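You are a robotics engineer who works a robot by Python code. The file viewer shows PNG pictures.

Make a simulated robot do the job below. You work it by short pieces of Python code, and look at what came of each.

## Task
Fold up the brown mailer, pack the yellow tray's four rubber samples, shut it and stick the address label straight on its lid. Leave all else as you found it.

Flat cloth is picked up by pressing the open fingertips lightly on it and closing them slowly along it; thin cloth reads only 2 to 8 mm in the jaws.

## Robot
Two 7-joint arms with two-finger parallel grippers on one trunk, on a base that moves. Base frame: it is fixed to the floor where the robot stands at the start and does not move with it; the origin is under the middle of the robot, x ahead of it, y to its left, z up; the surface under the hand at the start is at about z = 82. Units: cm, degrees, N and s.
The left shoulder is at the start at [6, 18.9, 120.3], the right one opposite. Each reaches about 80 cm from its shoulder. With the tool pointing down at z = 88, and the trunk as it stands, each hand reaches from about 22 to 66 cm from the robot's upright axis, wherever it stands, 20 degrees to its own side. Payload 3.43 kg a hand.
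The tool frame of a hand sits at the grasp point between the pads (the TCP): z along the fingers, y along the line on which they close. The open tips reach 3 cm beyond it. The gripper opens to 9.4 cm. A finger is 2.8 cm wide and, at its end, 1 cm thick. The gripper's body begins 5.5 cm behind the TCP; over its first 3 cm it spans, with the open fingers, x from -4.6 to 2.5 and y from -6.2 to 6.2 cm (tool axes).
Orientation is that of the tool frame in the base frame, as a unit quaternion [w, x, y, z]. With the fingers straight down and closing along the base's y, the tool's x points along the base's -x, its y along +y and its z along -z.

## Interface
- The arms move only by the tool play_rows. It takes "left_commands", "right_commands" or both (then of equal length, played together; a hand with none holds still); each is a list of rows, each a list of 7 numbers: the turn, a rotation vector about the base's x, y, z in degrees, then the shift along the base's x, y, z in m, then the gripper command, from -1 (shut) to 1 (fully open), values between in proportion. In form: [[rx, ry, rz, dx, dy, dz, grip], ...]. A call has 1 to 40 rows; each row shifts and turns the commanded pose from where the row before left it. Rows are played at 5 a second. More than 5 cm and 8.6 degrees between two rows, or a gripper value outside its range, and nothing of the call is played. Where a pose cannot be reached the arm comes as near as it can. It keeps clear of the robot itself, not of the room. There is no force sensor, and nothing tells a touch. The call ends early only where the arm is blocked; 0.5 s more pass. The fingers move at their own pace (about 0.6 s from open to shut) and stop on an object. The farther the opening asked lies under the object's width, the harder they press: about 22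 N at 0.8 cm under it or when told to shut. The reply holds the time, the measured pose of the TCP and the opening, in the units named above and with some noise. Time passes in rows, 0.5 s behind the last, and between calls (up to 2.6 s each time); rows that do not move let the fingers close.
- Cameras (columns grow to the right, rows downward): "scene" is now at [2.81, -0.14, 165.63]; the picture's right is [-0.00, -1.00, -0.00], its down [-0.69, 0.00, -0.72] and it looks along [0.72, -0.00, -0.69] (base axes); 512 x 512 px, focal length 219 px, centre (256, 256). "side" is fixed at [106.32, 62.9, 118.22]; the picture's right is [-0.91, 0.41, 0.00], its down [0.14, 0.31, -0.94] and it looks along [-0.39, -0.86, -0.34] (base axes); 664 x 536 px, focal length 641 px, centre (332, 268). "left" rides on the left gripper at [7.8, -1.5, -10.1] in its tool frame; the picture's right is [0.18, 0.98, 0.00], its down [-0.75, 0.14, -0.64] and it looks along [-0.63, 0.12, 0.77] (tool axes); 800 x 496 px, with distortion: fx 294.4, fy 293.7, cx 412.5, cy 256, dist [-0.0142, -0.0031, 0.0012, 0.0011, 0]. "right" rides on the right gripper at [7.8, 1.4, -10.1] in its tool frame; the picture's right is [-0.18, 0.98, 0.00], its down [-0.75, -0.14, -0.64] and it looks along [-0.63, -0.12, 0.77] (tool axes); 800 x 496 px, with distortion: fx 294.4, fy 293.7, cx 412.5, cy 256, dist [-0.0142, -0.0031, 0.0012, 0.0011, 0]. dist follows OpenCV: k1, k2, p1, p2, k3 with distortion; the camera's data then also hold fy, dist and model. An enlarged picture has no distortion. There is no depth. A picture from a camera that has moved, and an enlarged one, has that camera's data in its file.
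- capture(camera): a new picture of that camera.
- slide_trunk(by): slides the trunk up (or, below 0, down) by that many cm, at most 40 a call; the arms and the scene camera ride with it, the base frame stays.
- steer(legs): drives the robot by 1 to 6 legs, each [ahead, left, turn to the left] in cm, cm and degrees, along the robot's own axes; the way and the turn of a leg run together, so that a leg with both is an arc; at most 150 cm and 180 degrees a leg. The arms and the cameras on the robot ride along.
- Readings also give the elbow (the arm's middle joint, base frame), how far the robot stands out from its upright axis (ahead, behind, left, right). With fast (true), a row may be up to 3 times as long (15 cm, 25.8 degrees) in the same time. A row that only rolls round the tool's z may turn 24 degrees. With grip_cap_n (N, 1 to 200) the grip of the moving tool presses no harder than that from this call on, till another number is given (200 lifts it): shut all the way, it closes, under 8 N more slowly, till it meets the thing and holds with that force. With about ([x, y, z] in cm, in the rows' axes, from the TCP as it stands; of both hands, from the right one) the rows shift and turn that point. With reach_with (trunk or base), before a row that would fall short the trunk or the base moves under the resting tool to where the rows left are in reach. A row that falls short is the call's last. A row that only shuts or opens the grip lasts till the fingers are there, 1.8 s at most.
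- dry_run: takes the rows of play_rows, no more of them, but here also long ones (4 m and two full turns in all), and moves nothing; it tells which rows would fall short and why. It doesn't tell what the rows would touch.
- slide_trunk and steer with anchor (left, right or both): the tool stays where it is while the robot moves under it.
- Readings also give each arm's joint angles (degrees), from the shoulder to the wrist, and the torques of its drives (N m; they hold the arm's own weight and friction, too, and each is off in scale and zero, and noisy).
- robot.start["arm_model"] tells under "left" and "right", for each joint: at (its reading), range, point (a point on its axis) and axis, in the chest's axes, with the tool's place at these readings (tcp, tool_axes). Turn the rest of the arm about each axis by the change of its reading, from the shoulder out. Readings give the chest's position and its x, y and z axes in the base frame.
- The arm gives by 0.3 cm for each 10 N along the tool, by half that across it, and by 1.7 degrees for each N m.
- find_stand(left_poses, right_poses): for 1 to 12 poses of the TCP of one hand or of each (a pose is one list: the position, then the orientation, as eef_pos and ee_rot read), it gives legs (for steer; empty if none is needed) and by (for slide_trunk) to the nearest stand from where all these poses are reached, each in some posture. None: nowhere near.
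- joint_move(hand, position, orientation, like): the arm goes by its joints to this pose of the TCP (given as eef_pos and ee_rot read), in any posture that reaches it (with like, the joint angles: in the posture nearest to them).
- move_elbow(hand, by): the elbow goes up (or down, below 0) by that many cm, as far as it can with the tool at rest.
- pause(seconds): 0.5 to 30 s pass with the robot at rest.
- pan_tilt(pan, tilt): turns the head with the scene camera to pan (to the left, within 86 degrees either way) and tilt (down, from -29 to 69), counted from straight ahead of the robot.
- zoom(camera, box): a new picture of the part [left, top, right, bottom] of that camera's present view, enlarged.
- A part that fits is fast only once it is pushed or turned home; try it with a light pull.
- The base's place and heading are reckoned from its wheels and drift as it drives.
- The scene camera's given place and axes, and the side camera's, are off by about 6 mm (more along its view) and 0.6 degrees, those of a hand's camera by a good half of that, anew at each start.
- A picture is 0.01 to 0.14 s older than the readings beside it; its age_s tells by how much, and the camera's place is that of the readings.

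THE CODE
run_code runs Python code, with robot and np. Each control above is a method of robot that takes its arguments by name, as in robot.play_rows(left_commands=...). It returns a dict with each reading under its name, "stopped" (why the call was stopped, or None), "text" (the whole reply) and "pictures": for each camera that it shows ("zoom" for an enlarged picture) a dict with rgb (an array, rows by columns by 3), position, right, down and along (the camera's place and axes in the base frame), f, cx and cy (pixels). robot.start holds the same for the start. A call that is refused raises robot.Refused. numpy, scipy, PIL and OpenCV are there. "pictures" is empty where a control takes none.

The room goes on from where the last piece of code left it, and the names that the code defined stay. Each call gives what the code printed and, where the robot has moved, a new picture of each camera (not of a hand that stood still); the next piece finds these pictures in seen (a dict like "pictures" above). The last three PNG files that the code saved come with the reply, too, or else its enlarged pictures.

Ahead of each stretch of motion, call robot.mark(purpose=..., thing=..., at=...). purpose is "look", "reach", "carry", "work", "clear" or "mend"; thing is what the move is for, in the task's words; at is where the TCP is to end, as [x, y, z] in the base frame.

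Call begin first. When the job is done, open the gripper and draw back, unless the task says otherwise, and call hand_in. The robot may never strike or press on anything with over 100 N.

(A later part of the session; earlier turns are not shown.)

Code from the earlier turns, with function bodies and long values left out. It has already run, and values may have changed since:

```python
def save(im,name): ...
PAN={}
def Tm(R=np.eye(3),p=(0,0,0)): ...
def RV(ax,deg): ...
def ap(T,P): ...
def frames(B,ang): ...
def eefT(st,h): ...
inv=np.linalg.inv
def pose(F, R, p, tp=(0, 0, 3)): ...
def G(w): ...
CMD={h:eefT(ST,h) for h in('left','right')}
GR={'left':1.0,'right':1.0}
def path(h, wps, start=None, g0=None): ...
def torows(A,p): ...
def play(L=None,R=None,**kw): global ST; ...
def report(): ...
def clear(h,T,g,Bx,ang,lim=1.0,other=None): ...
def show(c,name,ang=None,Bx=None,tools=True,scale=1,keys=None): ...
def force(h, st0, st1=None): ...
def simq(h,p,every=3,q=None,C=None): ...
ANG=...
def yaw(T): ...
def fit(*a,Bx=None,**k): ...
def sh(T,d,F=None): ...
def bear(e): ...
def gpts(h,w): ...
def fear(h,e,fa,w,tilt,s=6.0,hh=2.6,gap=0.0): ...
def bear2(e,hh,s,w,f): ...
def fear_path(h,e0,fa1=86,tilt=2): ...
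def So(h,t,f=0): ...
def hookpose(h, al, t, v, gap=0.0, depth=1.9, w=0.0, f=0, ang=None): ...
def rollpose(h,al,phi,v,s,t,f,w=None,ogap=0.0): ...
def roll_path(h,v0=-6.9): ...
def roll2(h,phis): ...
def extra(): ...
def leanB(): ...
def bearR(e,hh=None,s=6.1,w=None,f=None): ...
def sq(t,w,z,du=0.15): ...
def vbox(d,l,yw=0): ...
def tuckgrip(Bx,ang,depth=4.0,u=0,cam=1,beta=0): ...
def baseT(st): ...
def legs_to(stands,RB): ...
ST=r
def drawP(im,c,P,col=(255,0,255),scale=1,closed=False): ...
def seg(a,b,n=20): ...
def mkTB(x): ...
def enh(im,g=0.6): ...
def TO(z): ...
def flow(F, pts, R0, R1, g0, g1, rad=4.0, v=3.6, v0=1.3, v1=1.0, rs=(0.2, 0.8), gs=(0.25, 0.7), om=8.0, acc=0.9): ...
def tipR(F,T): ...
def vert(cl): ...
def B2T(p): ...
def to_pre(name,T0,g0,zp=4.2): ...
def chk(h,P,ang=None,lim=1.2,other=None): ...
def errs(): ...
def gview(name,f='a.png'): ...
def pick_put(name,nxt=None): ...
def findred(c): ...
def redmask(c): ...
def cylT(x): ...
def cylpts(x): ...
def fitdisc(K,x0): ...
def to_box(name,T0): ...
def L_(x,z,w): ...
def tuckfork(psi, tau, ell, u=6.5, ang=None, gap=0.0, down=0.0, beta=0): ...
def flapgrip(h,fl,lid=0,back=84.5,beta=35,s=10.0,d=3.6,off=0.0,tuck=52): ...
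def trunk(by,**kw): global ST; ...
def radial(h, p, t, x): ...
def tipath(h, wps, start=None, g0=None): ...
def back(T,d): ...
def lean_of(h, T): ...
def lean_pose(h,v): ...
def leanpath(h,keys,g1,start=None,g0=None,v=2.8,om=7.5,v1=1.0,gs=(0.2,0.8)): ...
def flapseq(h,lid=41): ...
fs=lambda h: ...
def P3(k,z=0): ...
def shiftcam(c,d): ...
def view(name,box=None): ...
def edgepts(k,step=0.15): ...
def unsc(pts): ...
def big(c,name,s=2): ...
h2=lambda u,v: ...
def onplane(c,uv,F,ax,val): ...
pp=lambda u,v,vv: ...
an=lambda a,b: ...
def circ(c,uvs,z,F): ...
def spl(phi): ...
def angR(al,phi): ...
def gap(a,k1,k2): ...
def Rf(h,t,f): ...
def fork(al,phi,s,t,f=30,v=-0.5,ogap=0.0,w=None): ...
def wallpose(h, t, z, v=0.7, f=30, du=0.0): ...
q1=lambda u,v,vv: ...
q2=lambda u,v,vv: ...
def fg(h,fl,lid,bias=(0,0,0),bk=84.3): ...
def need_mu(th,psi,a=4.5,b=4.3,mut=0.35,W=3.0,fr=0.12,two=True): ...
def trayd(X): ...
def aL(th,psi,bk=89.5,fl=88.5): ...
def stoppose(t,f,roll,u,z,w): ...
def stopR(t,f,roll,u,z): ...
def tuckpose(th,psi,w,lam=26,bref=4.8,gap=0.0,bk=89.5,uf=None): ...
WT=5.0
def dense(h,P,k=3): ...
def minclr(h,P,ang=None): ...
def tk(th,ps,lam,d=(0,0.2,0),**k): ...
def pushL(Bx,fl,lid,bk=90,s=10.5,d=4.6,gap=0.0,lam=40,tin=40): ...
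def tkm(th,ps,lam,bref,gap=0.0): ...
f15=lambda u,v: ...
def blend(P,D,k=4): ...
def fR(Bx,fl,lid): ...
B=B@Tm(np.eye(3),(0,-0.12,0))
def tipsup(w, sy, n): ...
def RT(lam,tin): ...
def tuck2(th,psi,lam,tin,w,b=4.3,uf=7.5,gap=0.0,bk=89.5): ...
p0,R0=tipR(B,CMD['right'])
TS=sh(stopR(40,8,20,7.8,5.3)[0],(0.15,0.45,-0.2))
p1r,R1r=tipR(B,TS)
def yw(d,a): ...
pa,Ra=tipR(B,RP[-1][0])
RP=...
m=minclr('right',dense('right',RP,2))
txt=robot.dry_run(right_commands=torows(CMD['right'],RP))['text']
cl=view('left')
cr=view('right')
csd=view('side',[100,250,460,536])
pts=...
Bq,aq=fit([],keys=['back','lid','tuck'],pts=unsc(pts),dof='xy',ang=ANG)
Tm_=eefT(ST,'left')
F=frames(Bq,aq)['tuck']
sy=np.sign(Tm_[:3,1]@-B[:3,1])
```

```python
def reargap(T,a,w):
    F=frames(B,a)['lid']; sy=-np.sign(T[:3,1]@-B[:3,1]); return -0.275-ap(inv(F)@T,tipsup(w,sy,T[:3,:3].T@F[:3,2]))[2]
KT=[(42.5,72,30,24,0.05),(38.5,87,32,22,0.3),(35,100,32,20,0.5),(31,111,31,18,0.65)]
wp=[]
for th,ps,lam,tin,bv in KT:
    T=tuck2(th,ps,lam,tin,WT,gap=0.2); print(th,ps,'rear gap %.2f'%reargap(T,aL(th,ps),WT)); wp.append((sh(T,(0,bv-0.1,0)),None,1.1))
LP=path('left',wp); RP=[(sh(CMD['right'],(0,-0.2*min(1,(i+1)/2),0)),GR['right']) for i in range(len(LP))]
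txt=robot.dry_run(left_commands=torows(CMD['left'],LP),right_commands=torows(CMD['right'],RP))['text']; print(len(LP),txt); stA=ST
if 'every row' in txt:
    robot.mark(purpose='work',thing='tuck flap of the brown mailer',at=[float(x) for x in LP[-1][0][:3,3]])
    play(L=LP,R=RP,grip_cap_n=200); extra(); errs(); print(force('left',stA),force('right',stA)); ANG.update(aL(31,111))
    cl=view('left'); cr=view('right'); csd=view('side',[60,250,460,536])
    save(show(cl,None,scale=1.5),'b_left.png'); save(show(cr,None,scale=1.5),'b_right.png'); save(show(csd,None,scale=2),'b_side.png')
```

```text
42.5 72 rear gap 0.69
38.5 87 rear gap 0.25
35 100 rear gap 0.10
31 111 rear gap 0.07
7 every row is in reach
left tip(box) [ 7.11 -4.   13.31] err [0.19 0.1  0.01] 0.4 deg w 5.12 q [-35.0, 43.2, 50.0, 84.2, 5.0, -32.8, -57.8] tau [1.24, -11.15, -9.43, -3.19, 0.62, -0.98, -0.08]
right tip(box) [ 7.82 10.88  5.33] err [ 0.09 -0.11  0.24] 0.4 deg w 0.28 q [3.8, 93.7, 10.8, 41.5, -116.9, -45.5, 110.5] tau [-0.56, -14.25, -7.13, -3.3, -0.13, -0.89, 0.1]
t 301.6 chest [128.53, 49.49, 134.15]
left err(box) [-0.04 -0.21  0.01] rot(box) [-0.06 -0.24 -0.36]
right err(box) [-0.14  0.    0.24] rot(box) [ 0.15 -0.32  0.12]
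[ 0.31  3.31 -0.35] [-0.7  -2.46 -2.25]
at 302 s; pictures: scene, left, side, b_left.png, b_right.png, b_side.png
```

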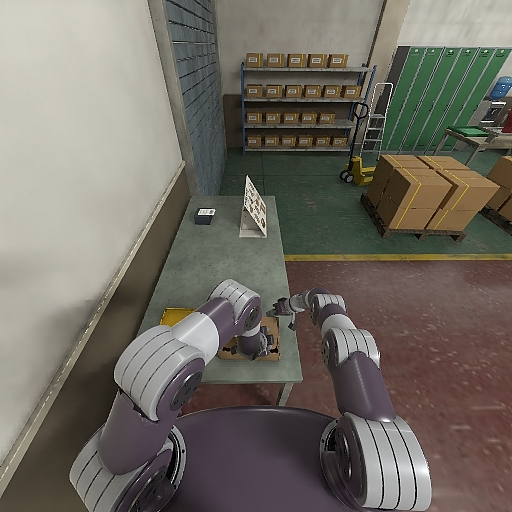

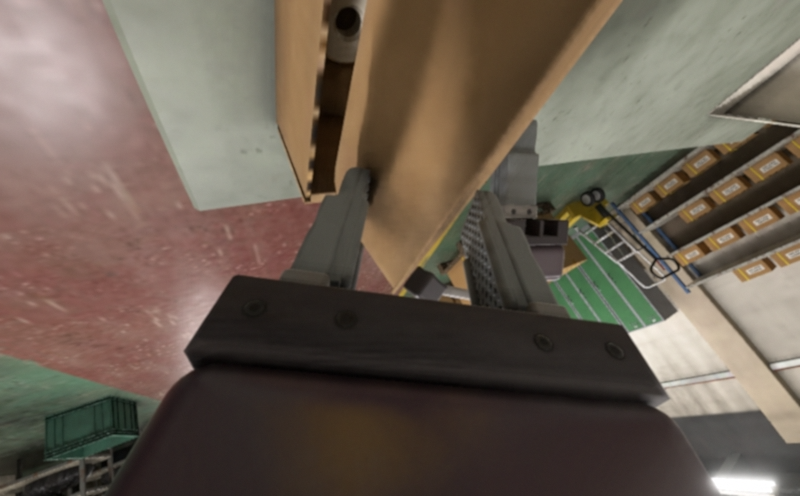

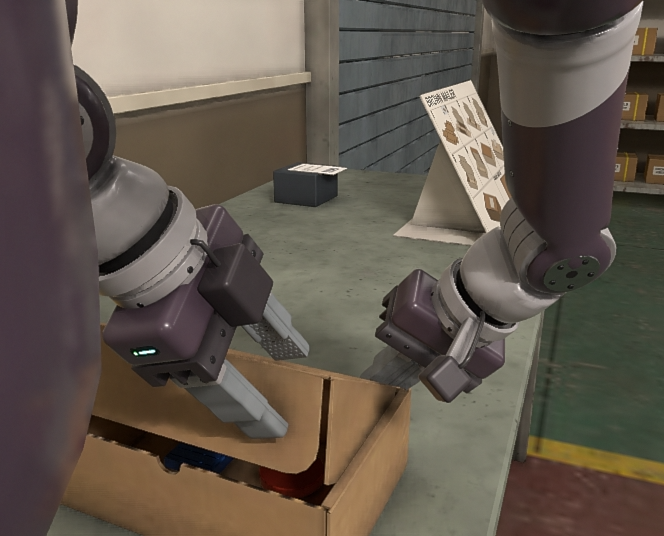

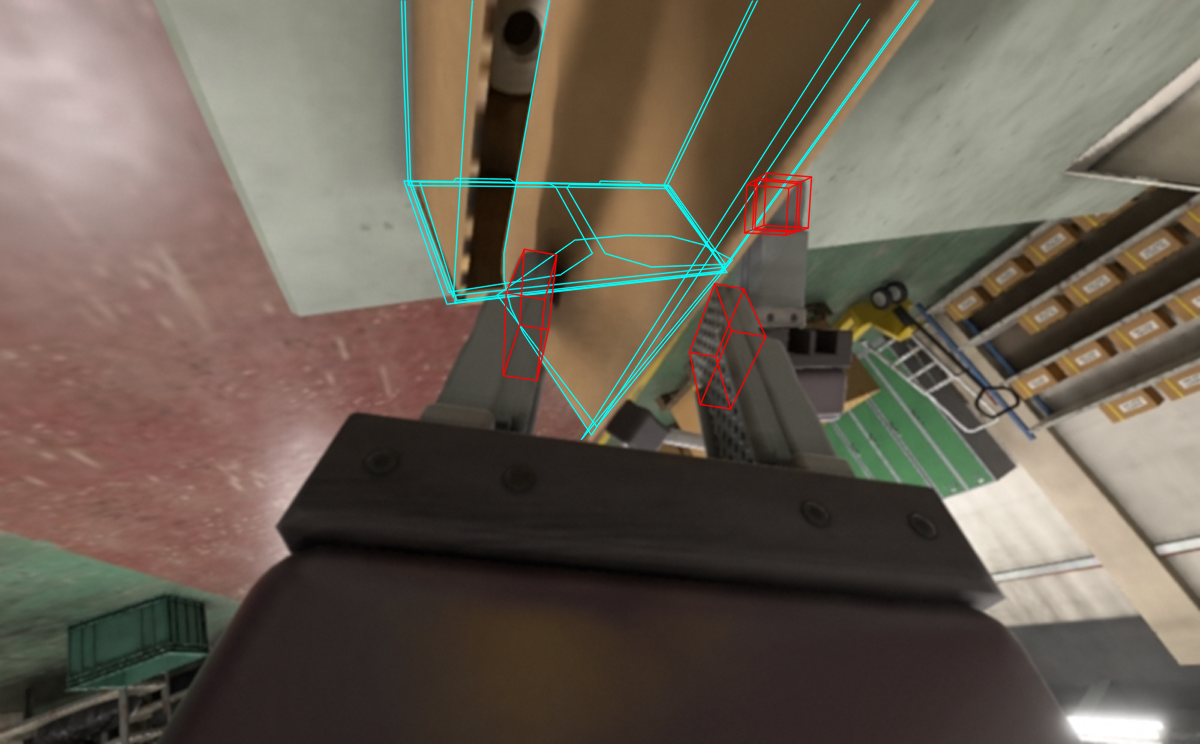

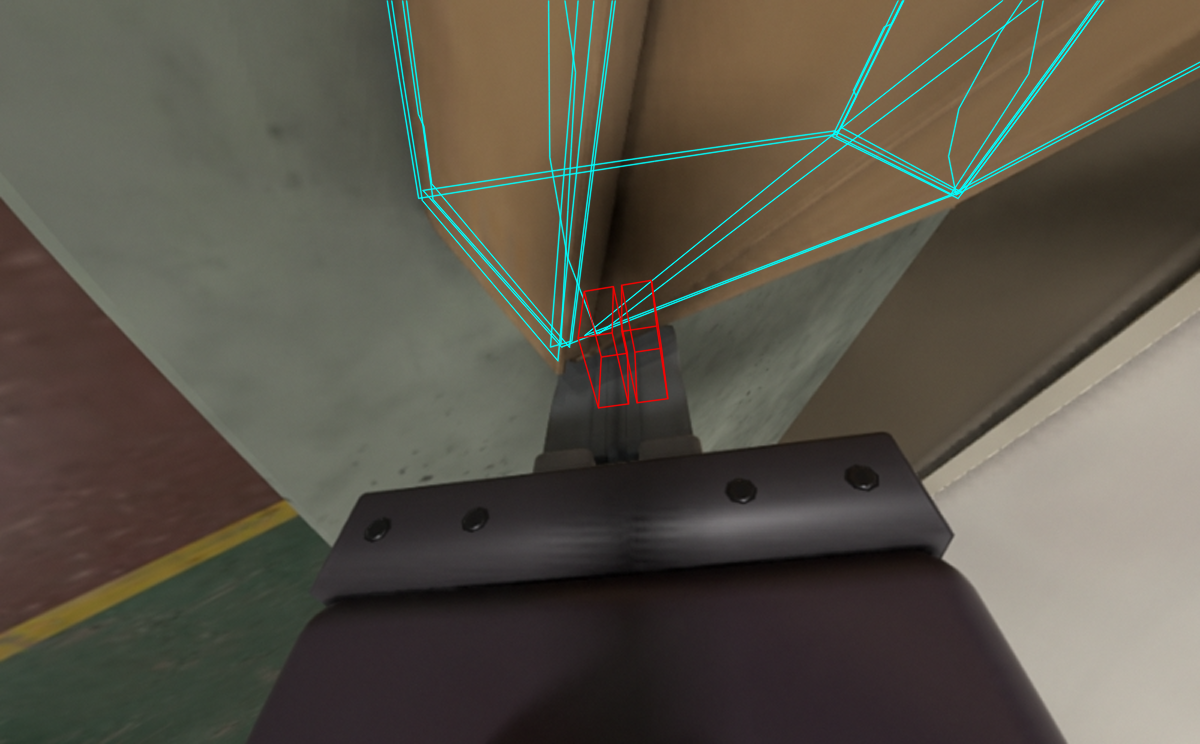

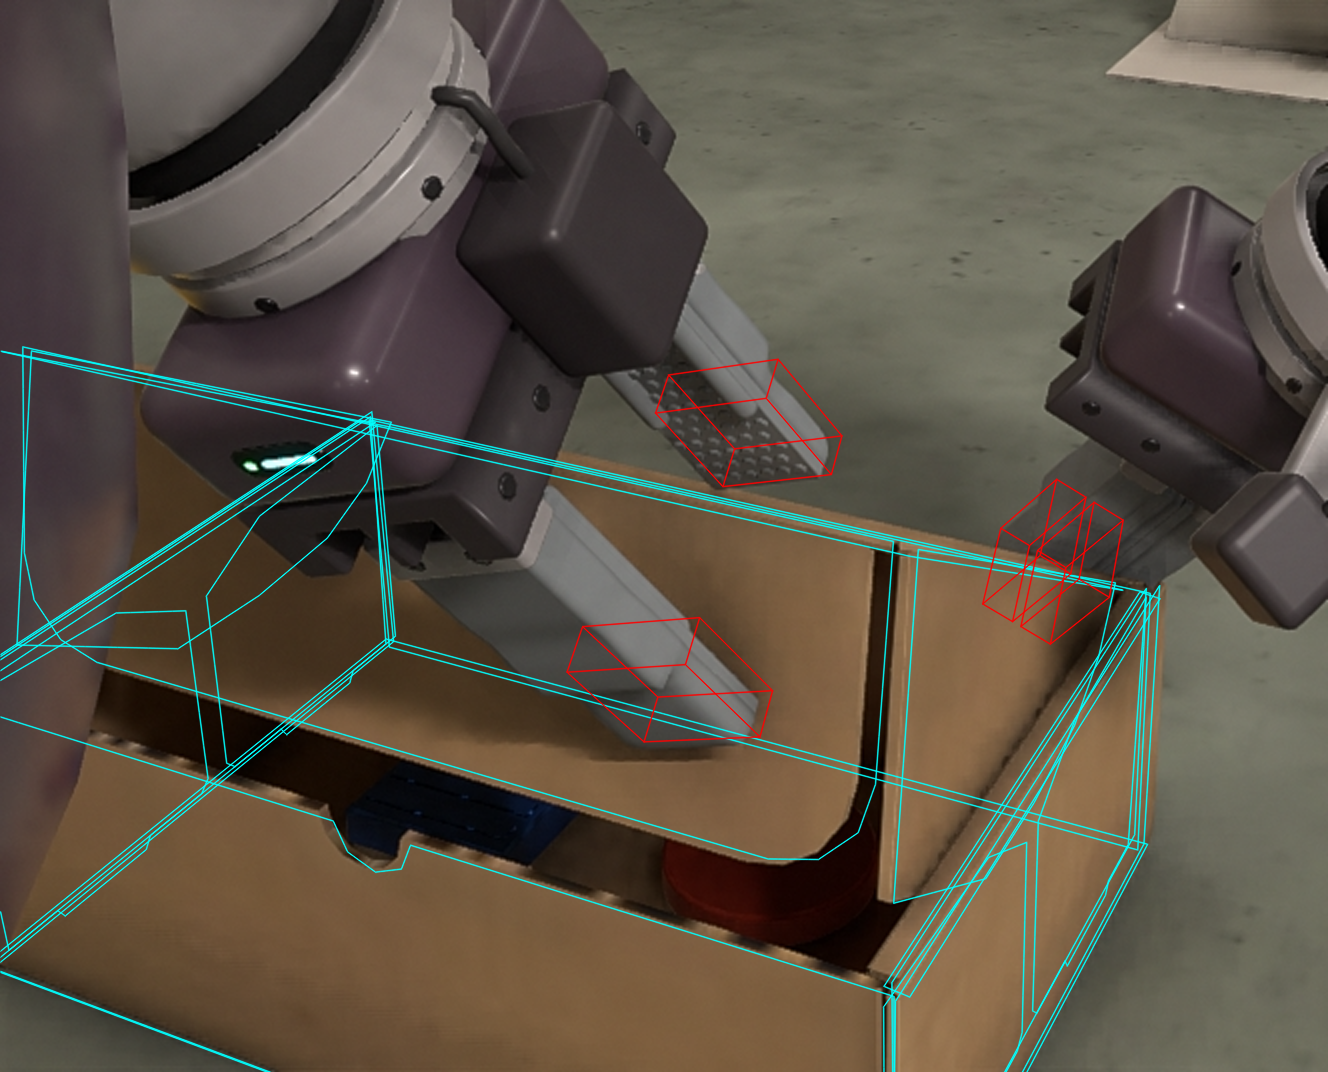

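```python
B=B@Tm(np.eye(3),(0,0.25,0)); wp=[]
for th,ps,lam,tin,bv in[(26,112,32,16,0.3),(21,111,34,15,0.3)]:
    T=tuck2(th,ps,lam,tin,WT,gap=0.2); print(th,ps,'rear gap %.2f'%reargap(T,aL(th,ps),WT),clear('left',sh(T,(0,bv,0)),G(WT),B,aL(th,ps),1.5)); wp.append((sh(T,(0,bv,0)),None,0.9))
LP=path('left',wp); txt=robot.dry_run(left_commands=torows(CMD['left'],LP))['text']; print(len(LP),txt)
if 'every row' in txt:
    robot.mark(purpose='work',thing='tuck flap of the brown mailer',at=[float(x) for x in LP[-1][0][:3,3]])
    play(L=LP); extra(); errs(); print(force('left',stA),force('right',stA)); ANG.update(aL(21,111))
    cl=view('left'); cr=view('right'); csd=view('side',[60,250,460,536])
    save(show(cl,None,scale=1.5),'b_left.png'); save(show(csd,None,scale=2),'b_side.png')
```

```text
26 112 rear gap -0.04 ['f+/lid -0.05', 'f-/tuck -0.15']
21 111 rear gap -0.19 ['f+/lid -0.13', 'f-/front 1.00', 'f-/tuck -0.12']
3 every row is in reach
left tip(box) [ 7.02 -4.68 10.85] err [ 0.18 -0.04  0.07] 0.2 deg w 5.17 q [-38.6, 48.7, 50.2, 80.8, 14.8, -36.8, -64.2] tau [0.8, -10.76, -7.48, -2.79, 0.4, -0.66, 0.18]
right tip(box) [ 7.81 10.63  5.35] err [ 0.09 -0.12  0.25] 0.4 deg w 0.31 q [3.8, 93.7, 10.8, 41.6, -117.0, -45.6, 110.5] tau [-0.5, -14.83, -6.9, -2.9, -0.03, -0.55, -0.01]
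t 302.7 chest [128.51, 49.47, 134.15]
left err(box) [-0.14 -0.11  0.07] rot(box) [ 0.13 -0.1  -0.11]
right err(box) [-0.15  0.01  0.25] rot(box) [ 0.1  -0.3   0.31]
[0.07 0.79 0.1 ] [-0.53 -1.5  -3.14]
at 303 s; pictures: scene, left, side, b_left.png, b_side.png
```

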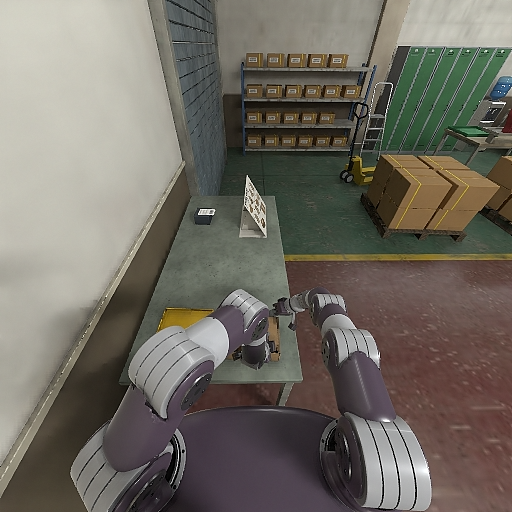

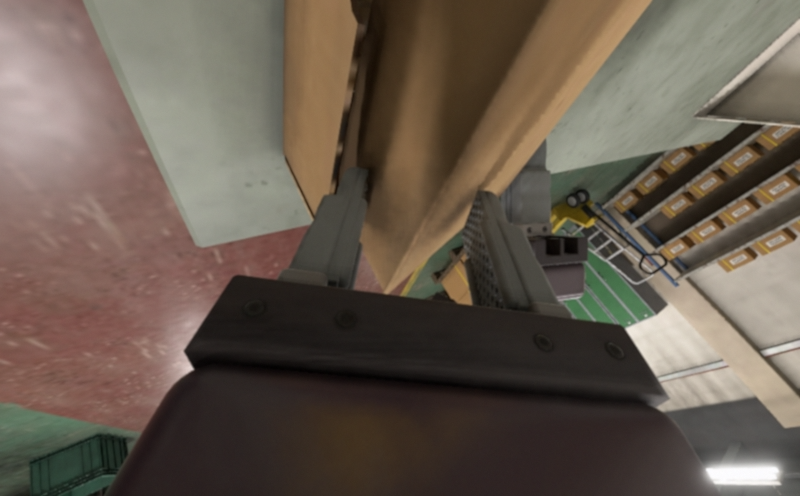

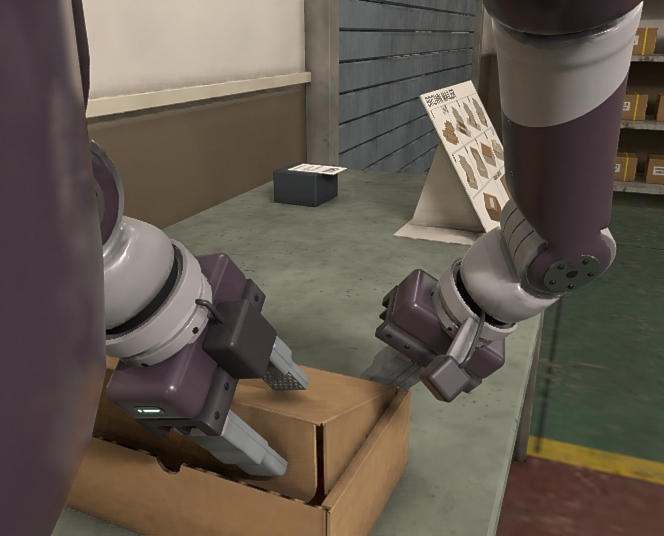

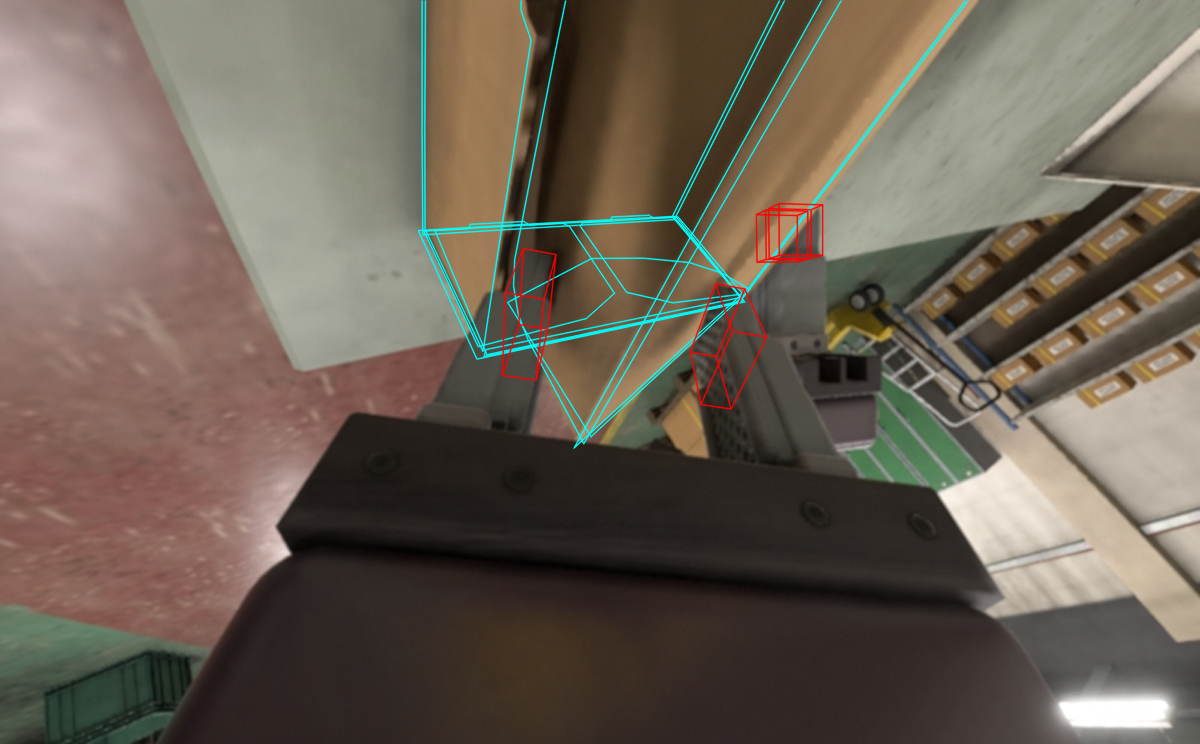

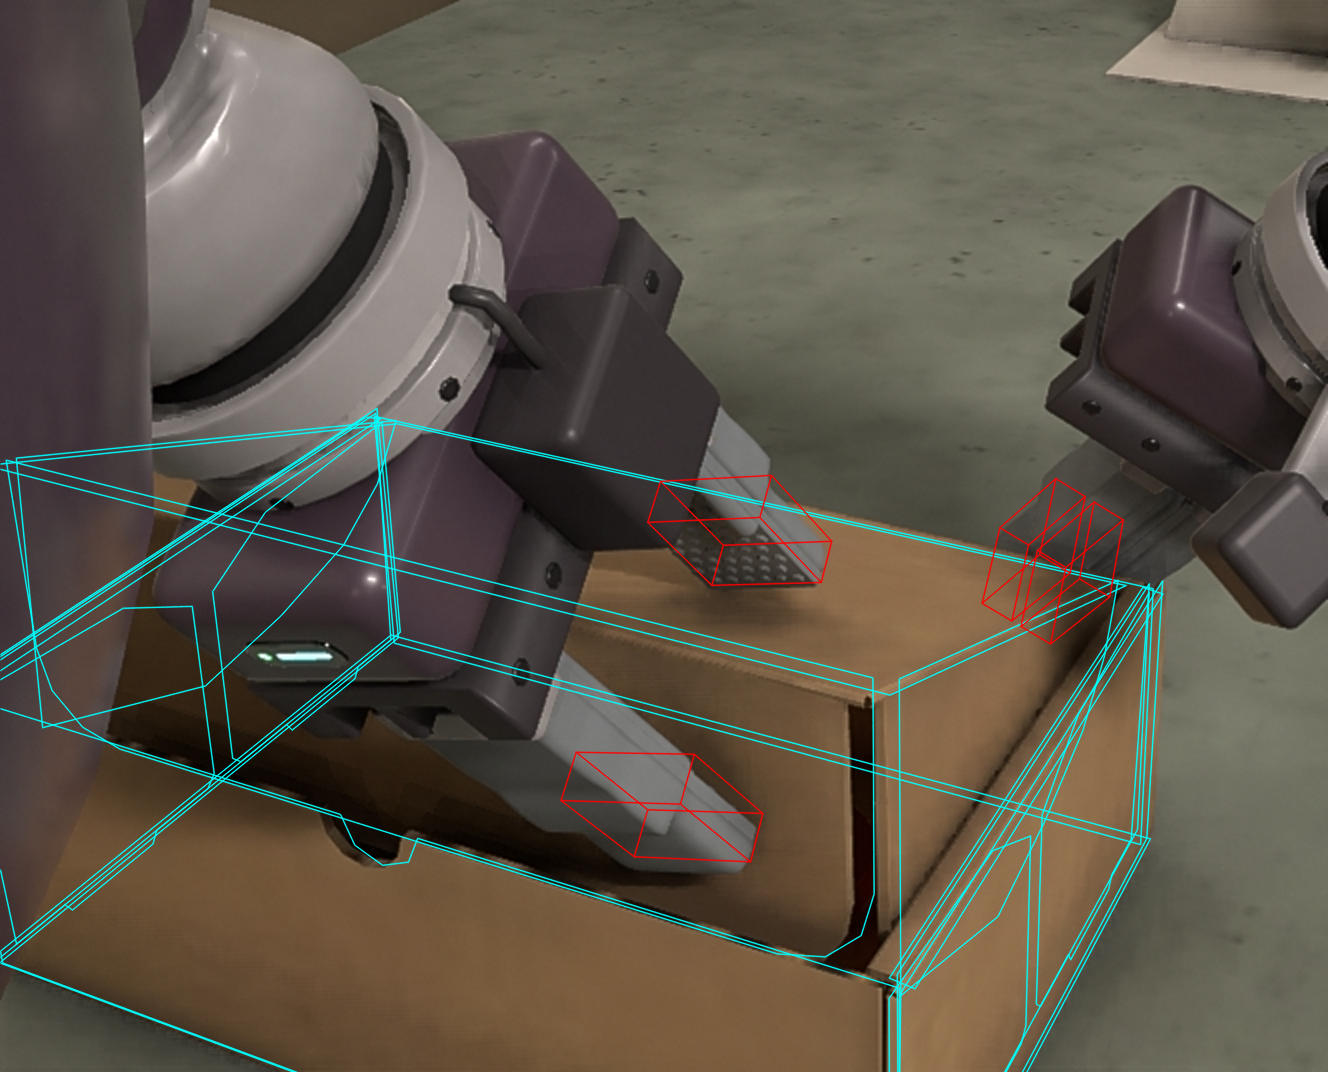

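```python
Tm_=CMD['left']; F=frames(B,aL(21,111))['lid']; syr=-np.sign(Tm_[:3,1]@-B[:3,1])
c0=ap(inv(F)@Tm_,tipsup(WT,syr,Tm_[:3,:3].T@F[:3,2])); r0=ap(inv(F)@Tm_,[0,syr*(WT/2+0.15),2.85]); print(c0,r0)
def lidpose(th,lam,tin,w,pen=0.19):
    F=frames(B,aL(th,95))['lid']; R=B[:3,:3]@RT(lam,tin); n=F[:3,2]; ref=np.array([0,syr*(w/2+0.15),2.85]); sp=tipsup(w,syr,R.T@n)
    P=ap(F,[r0[0],r0[1],-0.275+pen])-n*((R@(sp-ref))@n); return Tm(R,P-R@ref)
K=[(20.5,27,14,5.0),(20,21,13,5.9),(19,17,12,7.4),(17.5,16,11,8.9),(13.5,16,10,9.0),(9,16,10,9.0),(4.5,16,10,9.0),(1,16,10,9.0),(-1.2,16,10,9.0)]
ws=[5.0,5.0,6.3,7.8,9.0,9.0,9.0,9.0,9.0]
LP=[(lidpose(*k),G(w)) for k,w in zip(K,ws)]
for k,(T,g) in zip(K,LP): print(k,tipR(B,T)[0],[r for r in clear('left',T,G(k[3]),B,aL(k[0],min(111,90+k[0]*0.55)),1.5)])
simq('left',LP); print(robot.dry_run(left_commands=torows(CMD['left'],LP))['text'])
```

```text
[ 5.63 27.55 -0.19] [ 6.74 27.66 -0.62]
(20.5, 27, 14, 5.0) [ 7.06 -4.83 10.83] ['f+/lid -0.15', 'f-/front 1.27', 'f-/tuck -0.15']
(20, 21, 13, 5.9) [ 7.02 -5.42 10.8 ] ['f+/lid -0.15', 'f-/tuck 0.65']
(19, 17, 12, 7.4) [ 7.   -6.3  10.57] ['f+/lid -0.14']
(17.5, 16, 11, 8.9) [ 7.01 -7.15 10.12] ['f+/lid -0.15']
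(13.5, 16, 10, 9.0) [ 6.99 -7.44  9.31] ['f+/lid -0.15']
(9, 16, 10, 9.0) [ 6.99 -7.63  8.43] ['f+/lid -0.14']
(4.5, 16, 10, 9.0) [ 6.99 -7.76  7.52] ['f+/lid -0.14']
(1, 16, 10, 9.0) [ 6.99 -7.82  6.82] ['f+/lid -0.15']
(-1.2, 16, 10, 9.0) [ 6.99 -7.83  6.37] ['f+/lid -0.15']
0 [-36.  48.  47.  81.  10. -26. -63.] 
3 [-36.  48.  44.  80.  -1. -12. -54.] 
6 [-37.  53.  44.  77.   4. -13. -59.] 
8 [-37.  55.  44.  75.   4. -13. -59.] 
every row is in reach
at 303 s; pictures: scene, side
```

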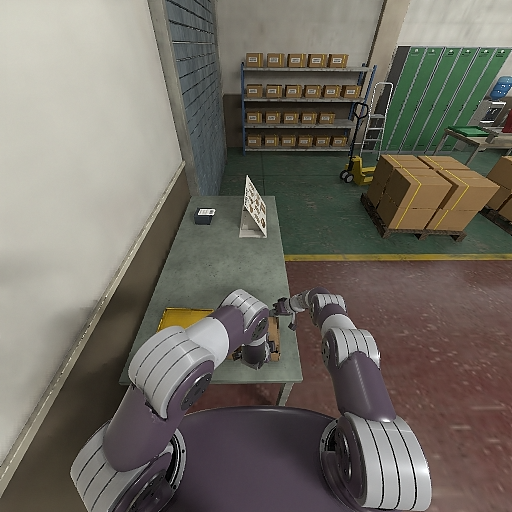

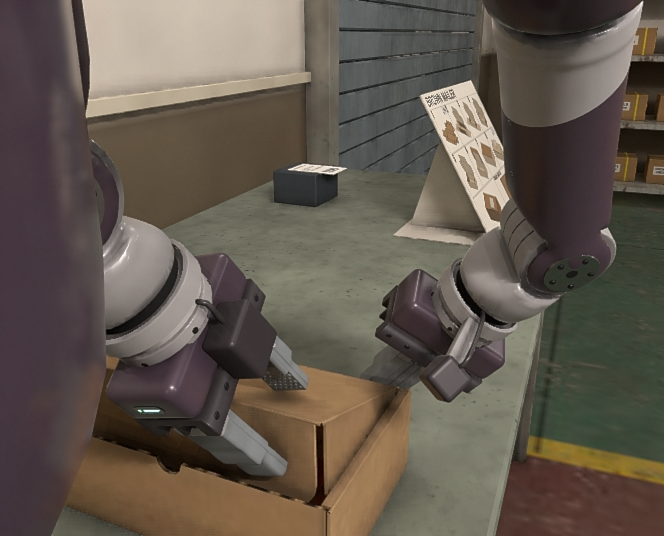

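```python
K=[(20.5,27,14,5.0),(20,22,13,5.9),(19,19,12,7.4),(17.5,19,11,8.9),(13.5,19,10,9.0),(9,19,10,9.0),(5,19,10,9.0),(2,19,10,9.0),(0,19,10,9.0),(-1.0,19,10,9.0)]
ws=[5.0,5.0,6.3,7.8]+[9.0]*6
LP=[(lidpose(*k,pen=0.1),G(w)) for k,w in zip(K,ws)]
print([[r for r in clear('left',T,G(k[3]),B,aL(k[0],min(111,90+k[0]*0.55)),1.2) if 'front' in r] for k,(T,g) in zip(K,LP)]); stA=ST
robot.mark(purpose='work',thing='lid of the brown mailer',at=[float(x) for x in LP[-1][0][:3,3]])
play(L=LP); extra(); errs(); print(force('left',stA),force('right',stA)); ANG.update(aL(0,90))
cl=view('left'); cr=view('right'); csd=view('side',[60,250,460,536])
save(show(cl,None,scale=1.5),'b_left.png'); big(csd,'b_side.png'); save(show(cr,None,scale=1.5),'b_right.png')
```

```text
[[], [], [], [], [], [], [], [], [], []]
left tip(box) [ 7.   -7.6   7.14] err [-0.01 -0.06  0.82] 2.1 deg w 9.13 q [-38.2, 54.1, 45.4, 77.3, 12.3, -20.4, -65.0] tau [0.88, -3.0, -2.53, 1.24, 0.38, 2.14, 0.18]
right tip(box) [ 7.76 10.35  5.39] err [0.34 0.02 0.3 ] 0.5 deg w 0.28 q [3.8, 94.2, 10.6, 41.2, -117.1, -45.5, 110.6] tau [-0.17, -16.84, -8.97, -4.86, 0.32, -0.66, 0.14]
t 305.0 chest [128.64, 49.48, 134.23]
left err(box) [-0.05  0.04  0.82] rot(box) [ 2.09 -0.37  0.13]
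right err(box) [-0.2  -0.27  0.3 ] rot(box) [ 0.13 -0.32  0.4 ]
[ -2.26  -5.18 -11.9 ] [0.03 1.68 3.18]
at 305 s; pictures: scene, left, side, b_left.png, b_side.png, b_right.png
```

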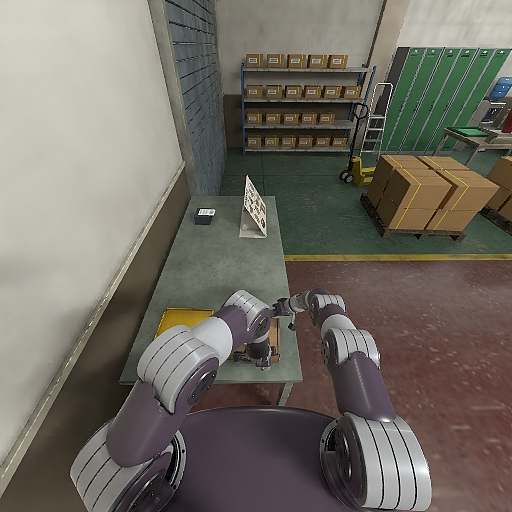

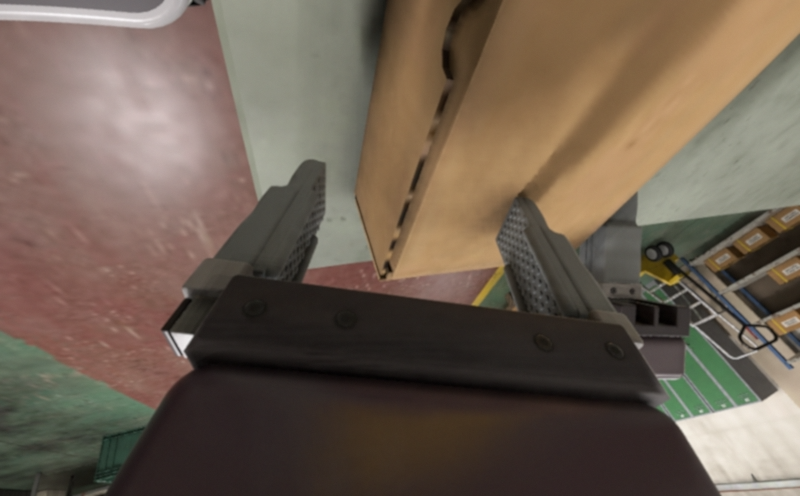

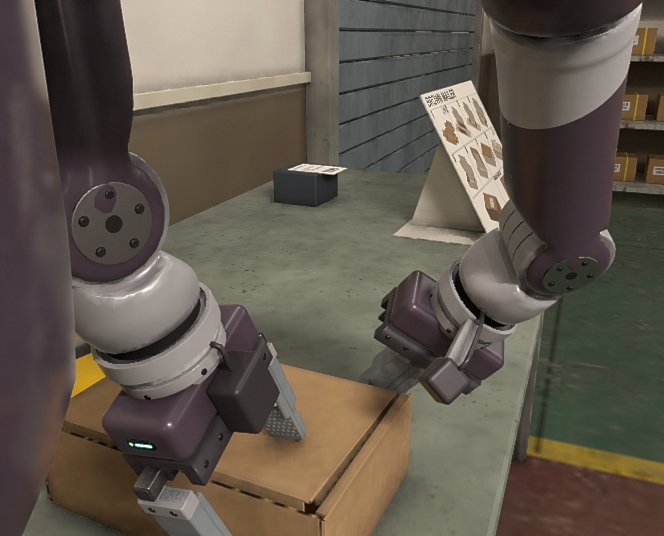

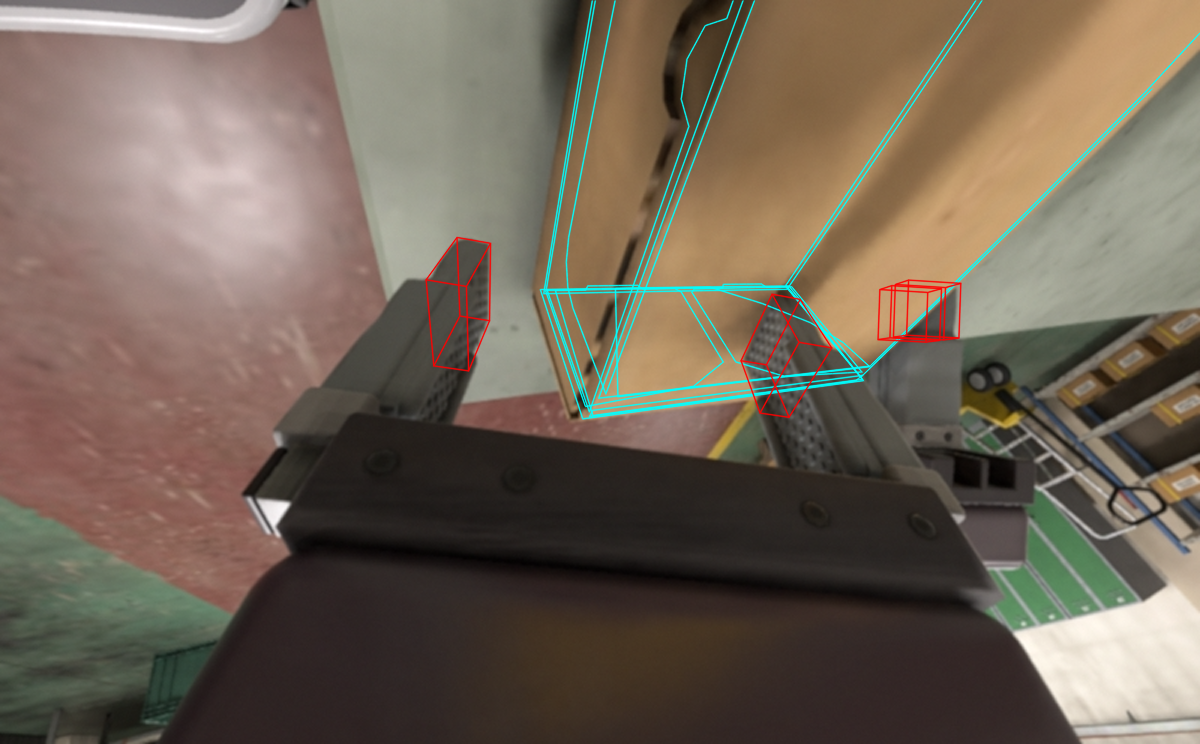

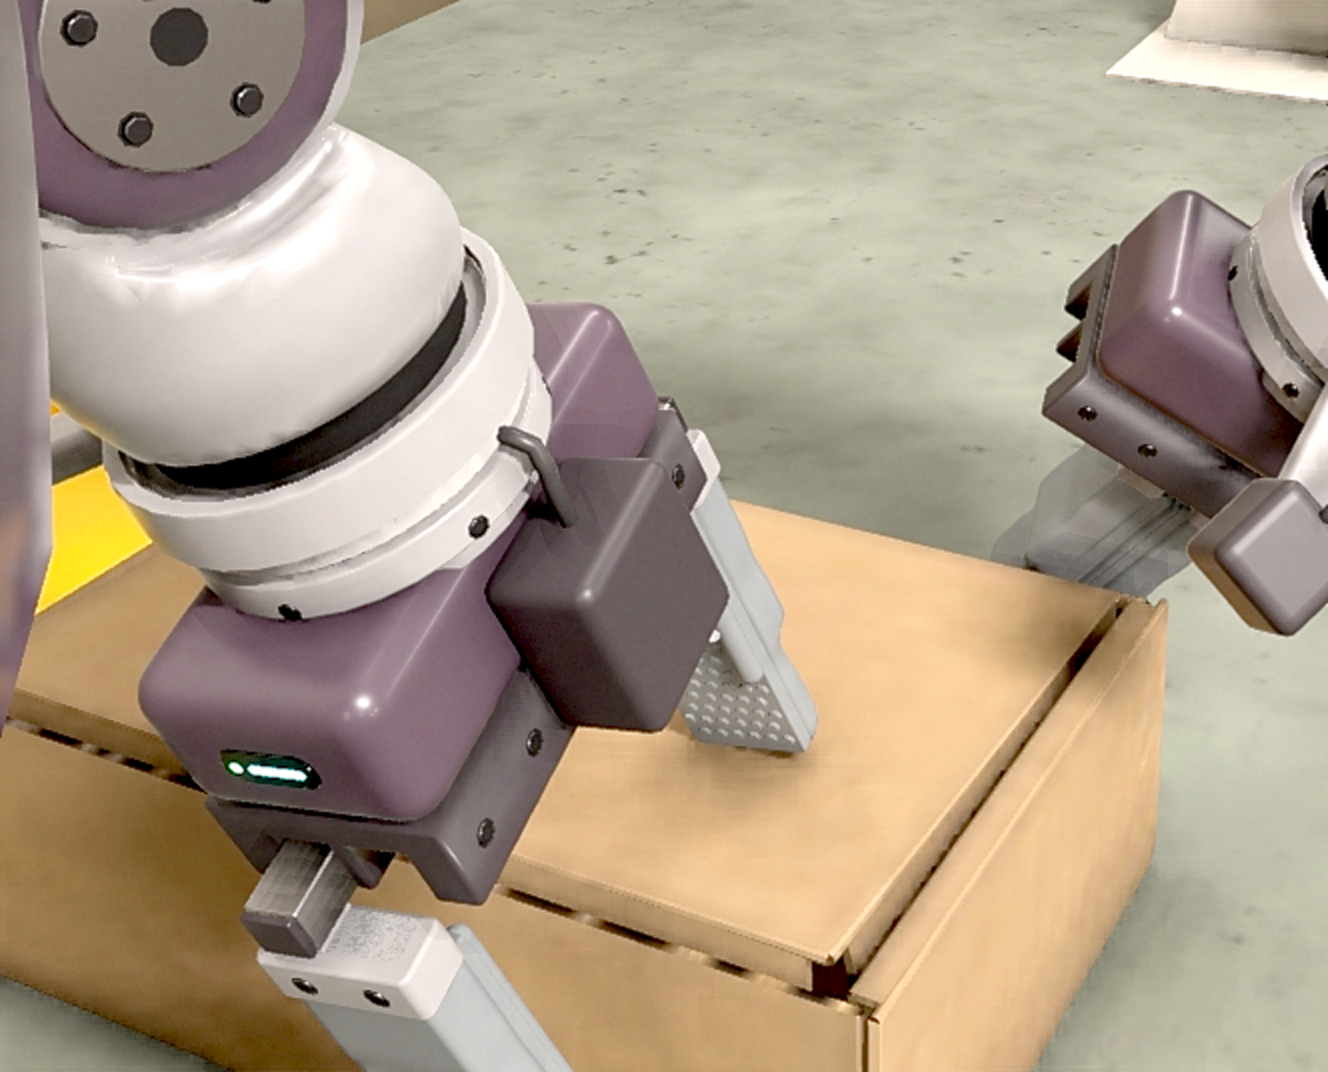

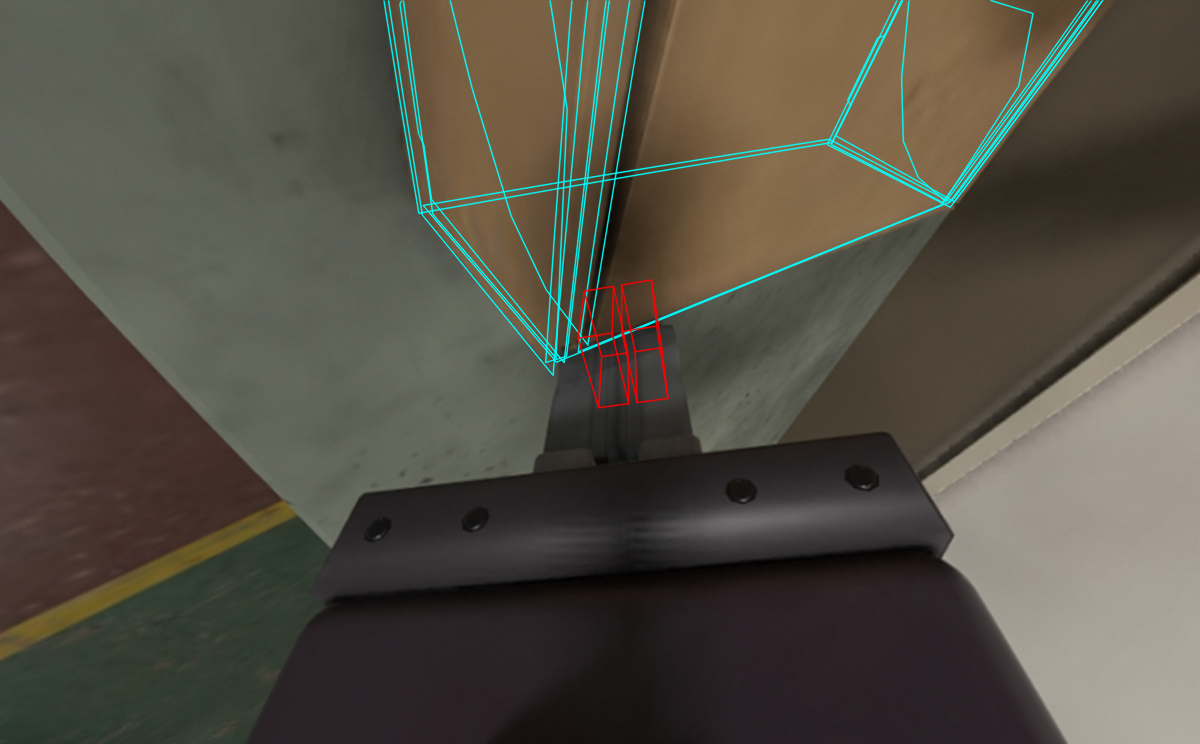

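```python
import inspect
c=view('scene',[205,287,300,378]); save(c['rgb'],'s1.png') if False else None
```

```text
at 305 s; pictures: 781_zoom.png
```

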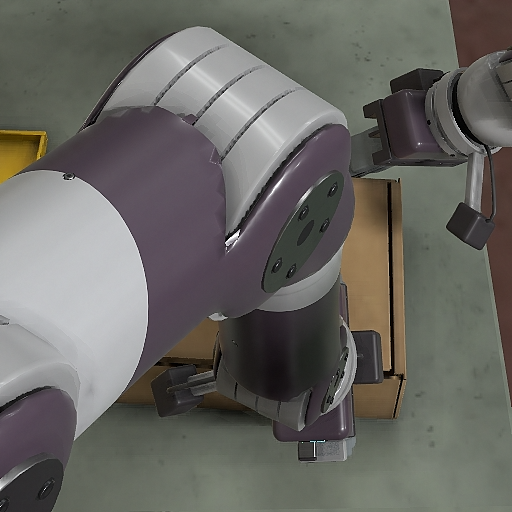

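```python
cl=view('left'); cr=view('right'); cs=view('side'); c0=view('scene')
big(cl,'l.png'); big(cr,'r.png'); big(cs,'sd.png')
report(); print(ANG); print(B); print(r0,syr)
print(PAN)
```

```text
left tip(box) [ 7.   -7.6   7.14] err [-0.01 -0.06  0.82] 2.1 deg w 9.13 q [-38.2, 54.1, 45.4, 77.3, 12.3, -20.4, -65.0] tau [0.88, -3.0, -2.53, 1.24, 0.38, 2.14, 0.18]
right tip(box) [ 7.76 10.35  5.39] err [0.34 0.02 0.3 ] 0.5 deg w 0.28 q [3.8, 94.2, 10.6, 41.2, -117.1, -45.5, 110.6] tau [-0.17, -16.84, -8.97, -4.86, 0.32, -0.66, 0.14]
t 305.0 chest [128.64, 49.48, 134.23]
{'front': 90, 'efL': 90, 'efR': 90, 'back': 89.5, 'lid': 90.5, 'tuck': 90, 'ebL': 90.5, 'ebR': 90, 'sideL': 90, 'spL': 84.5, 'inL': 95.5, 'sideR': 89.3, 'spR': 84, 'inR': 96, 'dustL': 88.5, 'dustR': 88.5}
[[-0.63 -0.78  0.   93.23]
 [ 0.78 -0.63  0.   17.18]
 [ 0.    0.    1.   82.03]
 [ 0.    0.    0.    1.  ]]
[ 6.74 27.66 -0.62] 1.0
{'base': [(-12.4982, -8.15672), (12.4982, -8.15672), (12.4982, 8.15672), (-12.4982, 8.15672)], 'front': [(-12.27556, -15.989600000000001), (-1.012, -15.989600000000001), (-0.7083999999999999, -15.2812), (0.0, -14.9776), (0.7083999999999999, -15.2812), (1.012, -15.989600000000001), (12.27556, -15.989600000000001), (12.27556, -8.15672), (-12.27556, -8.15672)], 'back': [(-12.27556, 8.15672), (12.27556, 8.15672), (12.27556, 16.0402), (-12.27556, 16.0402)], 'lid': [(-11.51656, 16.0402), (11.51656, 16.0402), (11.51656, 31.99944), (-11.51656, 31.99944)], 'tuck': [(-11.06116, 31.99944), (11.06116, 31.99944), (11.06116, 37.0392), (10.76768, 38.1524), (9.94796, 38.962), (8.834760000000001, 39.2656), (-8.834760000000001, 39.2656), (-9.94796, 38.962), (-10.76768, 38.1524), (-11.06116, 37.0392)], 'ebR': [(12.27556, 8.5008), (19.7846, 8.5008), (20.0882, 8.8044), (20.0882, 14.168), (17.71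, 15.433), (12.27556, 15.80744)], 'ebL': [(-12.27556, 15.80744), (-17.71, 15.433), (-20.0882, 14.168), (-20.0882, 8.8044), (-19.7846, 8.5008), (-12.27556, 8.5008)], 'efR': [(12.27556, -15.80744), (17.71, -15.433), (20.0882, -14.168), (20.0882, -8.8044), (19.7846, -8.5008), (12.27556, -8.5008)], 'efL': [(-12.27556, -8.5008), (-19.7846, -8.5008), (-20.0882, -8.8044), (-20.0882, -14.168), (-17.71, -15.433), (-12.27556, -15.80744)], 'sideR': [(12.4982, -8.31864), (20.52336, -8.31864), (20.52336, 8.31864), (12.4982, 8.31864)], 'sideL': [(-12.4982, 8.31864), (-20.52336, 8.31864), (-20.52336, -8.31864), (-12.4982, -8.31864)], 'spR': [(20.52336, -7.9441999999999995), (21.06984, -7.9441999999999995), (21.06984, 7.9441999999999995), (20.52336, 7.9441999999999995)], 'spL': [(-20.52336, 7.9441999999999995), (-21.06984, 7.9441999999999995), (-21.06984, -7.9441999999999995), (-20.52336, -7.9441999999999995)], 'inR': [(21.06984, -7.9441999999999995), (28.781280000000002, -7.65072), (28.781280000000002, -6.0214), (29.095, -5.819), (29.095, -2.8842000000000003), (28.781280000000002, -2.6818), (28.781280000000002, 2.6818), (29.095, 2.8842000000000003), (29.095, 5.819), (28.781280000000002, 6.0214), (28.781280000000002, 7.65072), (21.06984, 7.9441999999999995)], 'inL': [(-21.06984, 7.9441999999999995), (-28.781280000000002, 7.65072), (-28.781280000000002, 6.0214), (-29.095, 5.819), (-29.095, 2.8842000000000003), (-28.781280000000002, 2.6818), (-28.781280000000002, -2.6818), (-29.095, -2.8842000000000003), (-29.095, -5.819), (-28.781280000000002, -6.0214), (-28.781280000000002, -7.65072), (-21.06984, -7.9441999999999995)], 'dustR': [(11.51656, 16.343799999999998), (13.409, 16.7486), (15.129399999999999, 17.912399999999998), (16.9004, 20.2906), (18.43864, 23.073600000000003), (18.43864, 28.9432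), (11.51656, 31.240440000000003)], 'dustL': [(-11.51656, 31.240440000000003), (-18.43864, 28.9432), (-18.43864, 23.073600000000003), (-16.9004, 20.2906), (-15.129399999999999, 17.912399999999998), (-13.409, 16.7486), (-11.51656, 16.343799999999998)]}
at 305 s; pictures: l.png, r.png, sd.png
```

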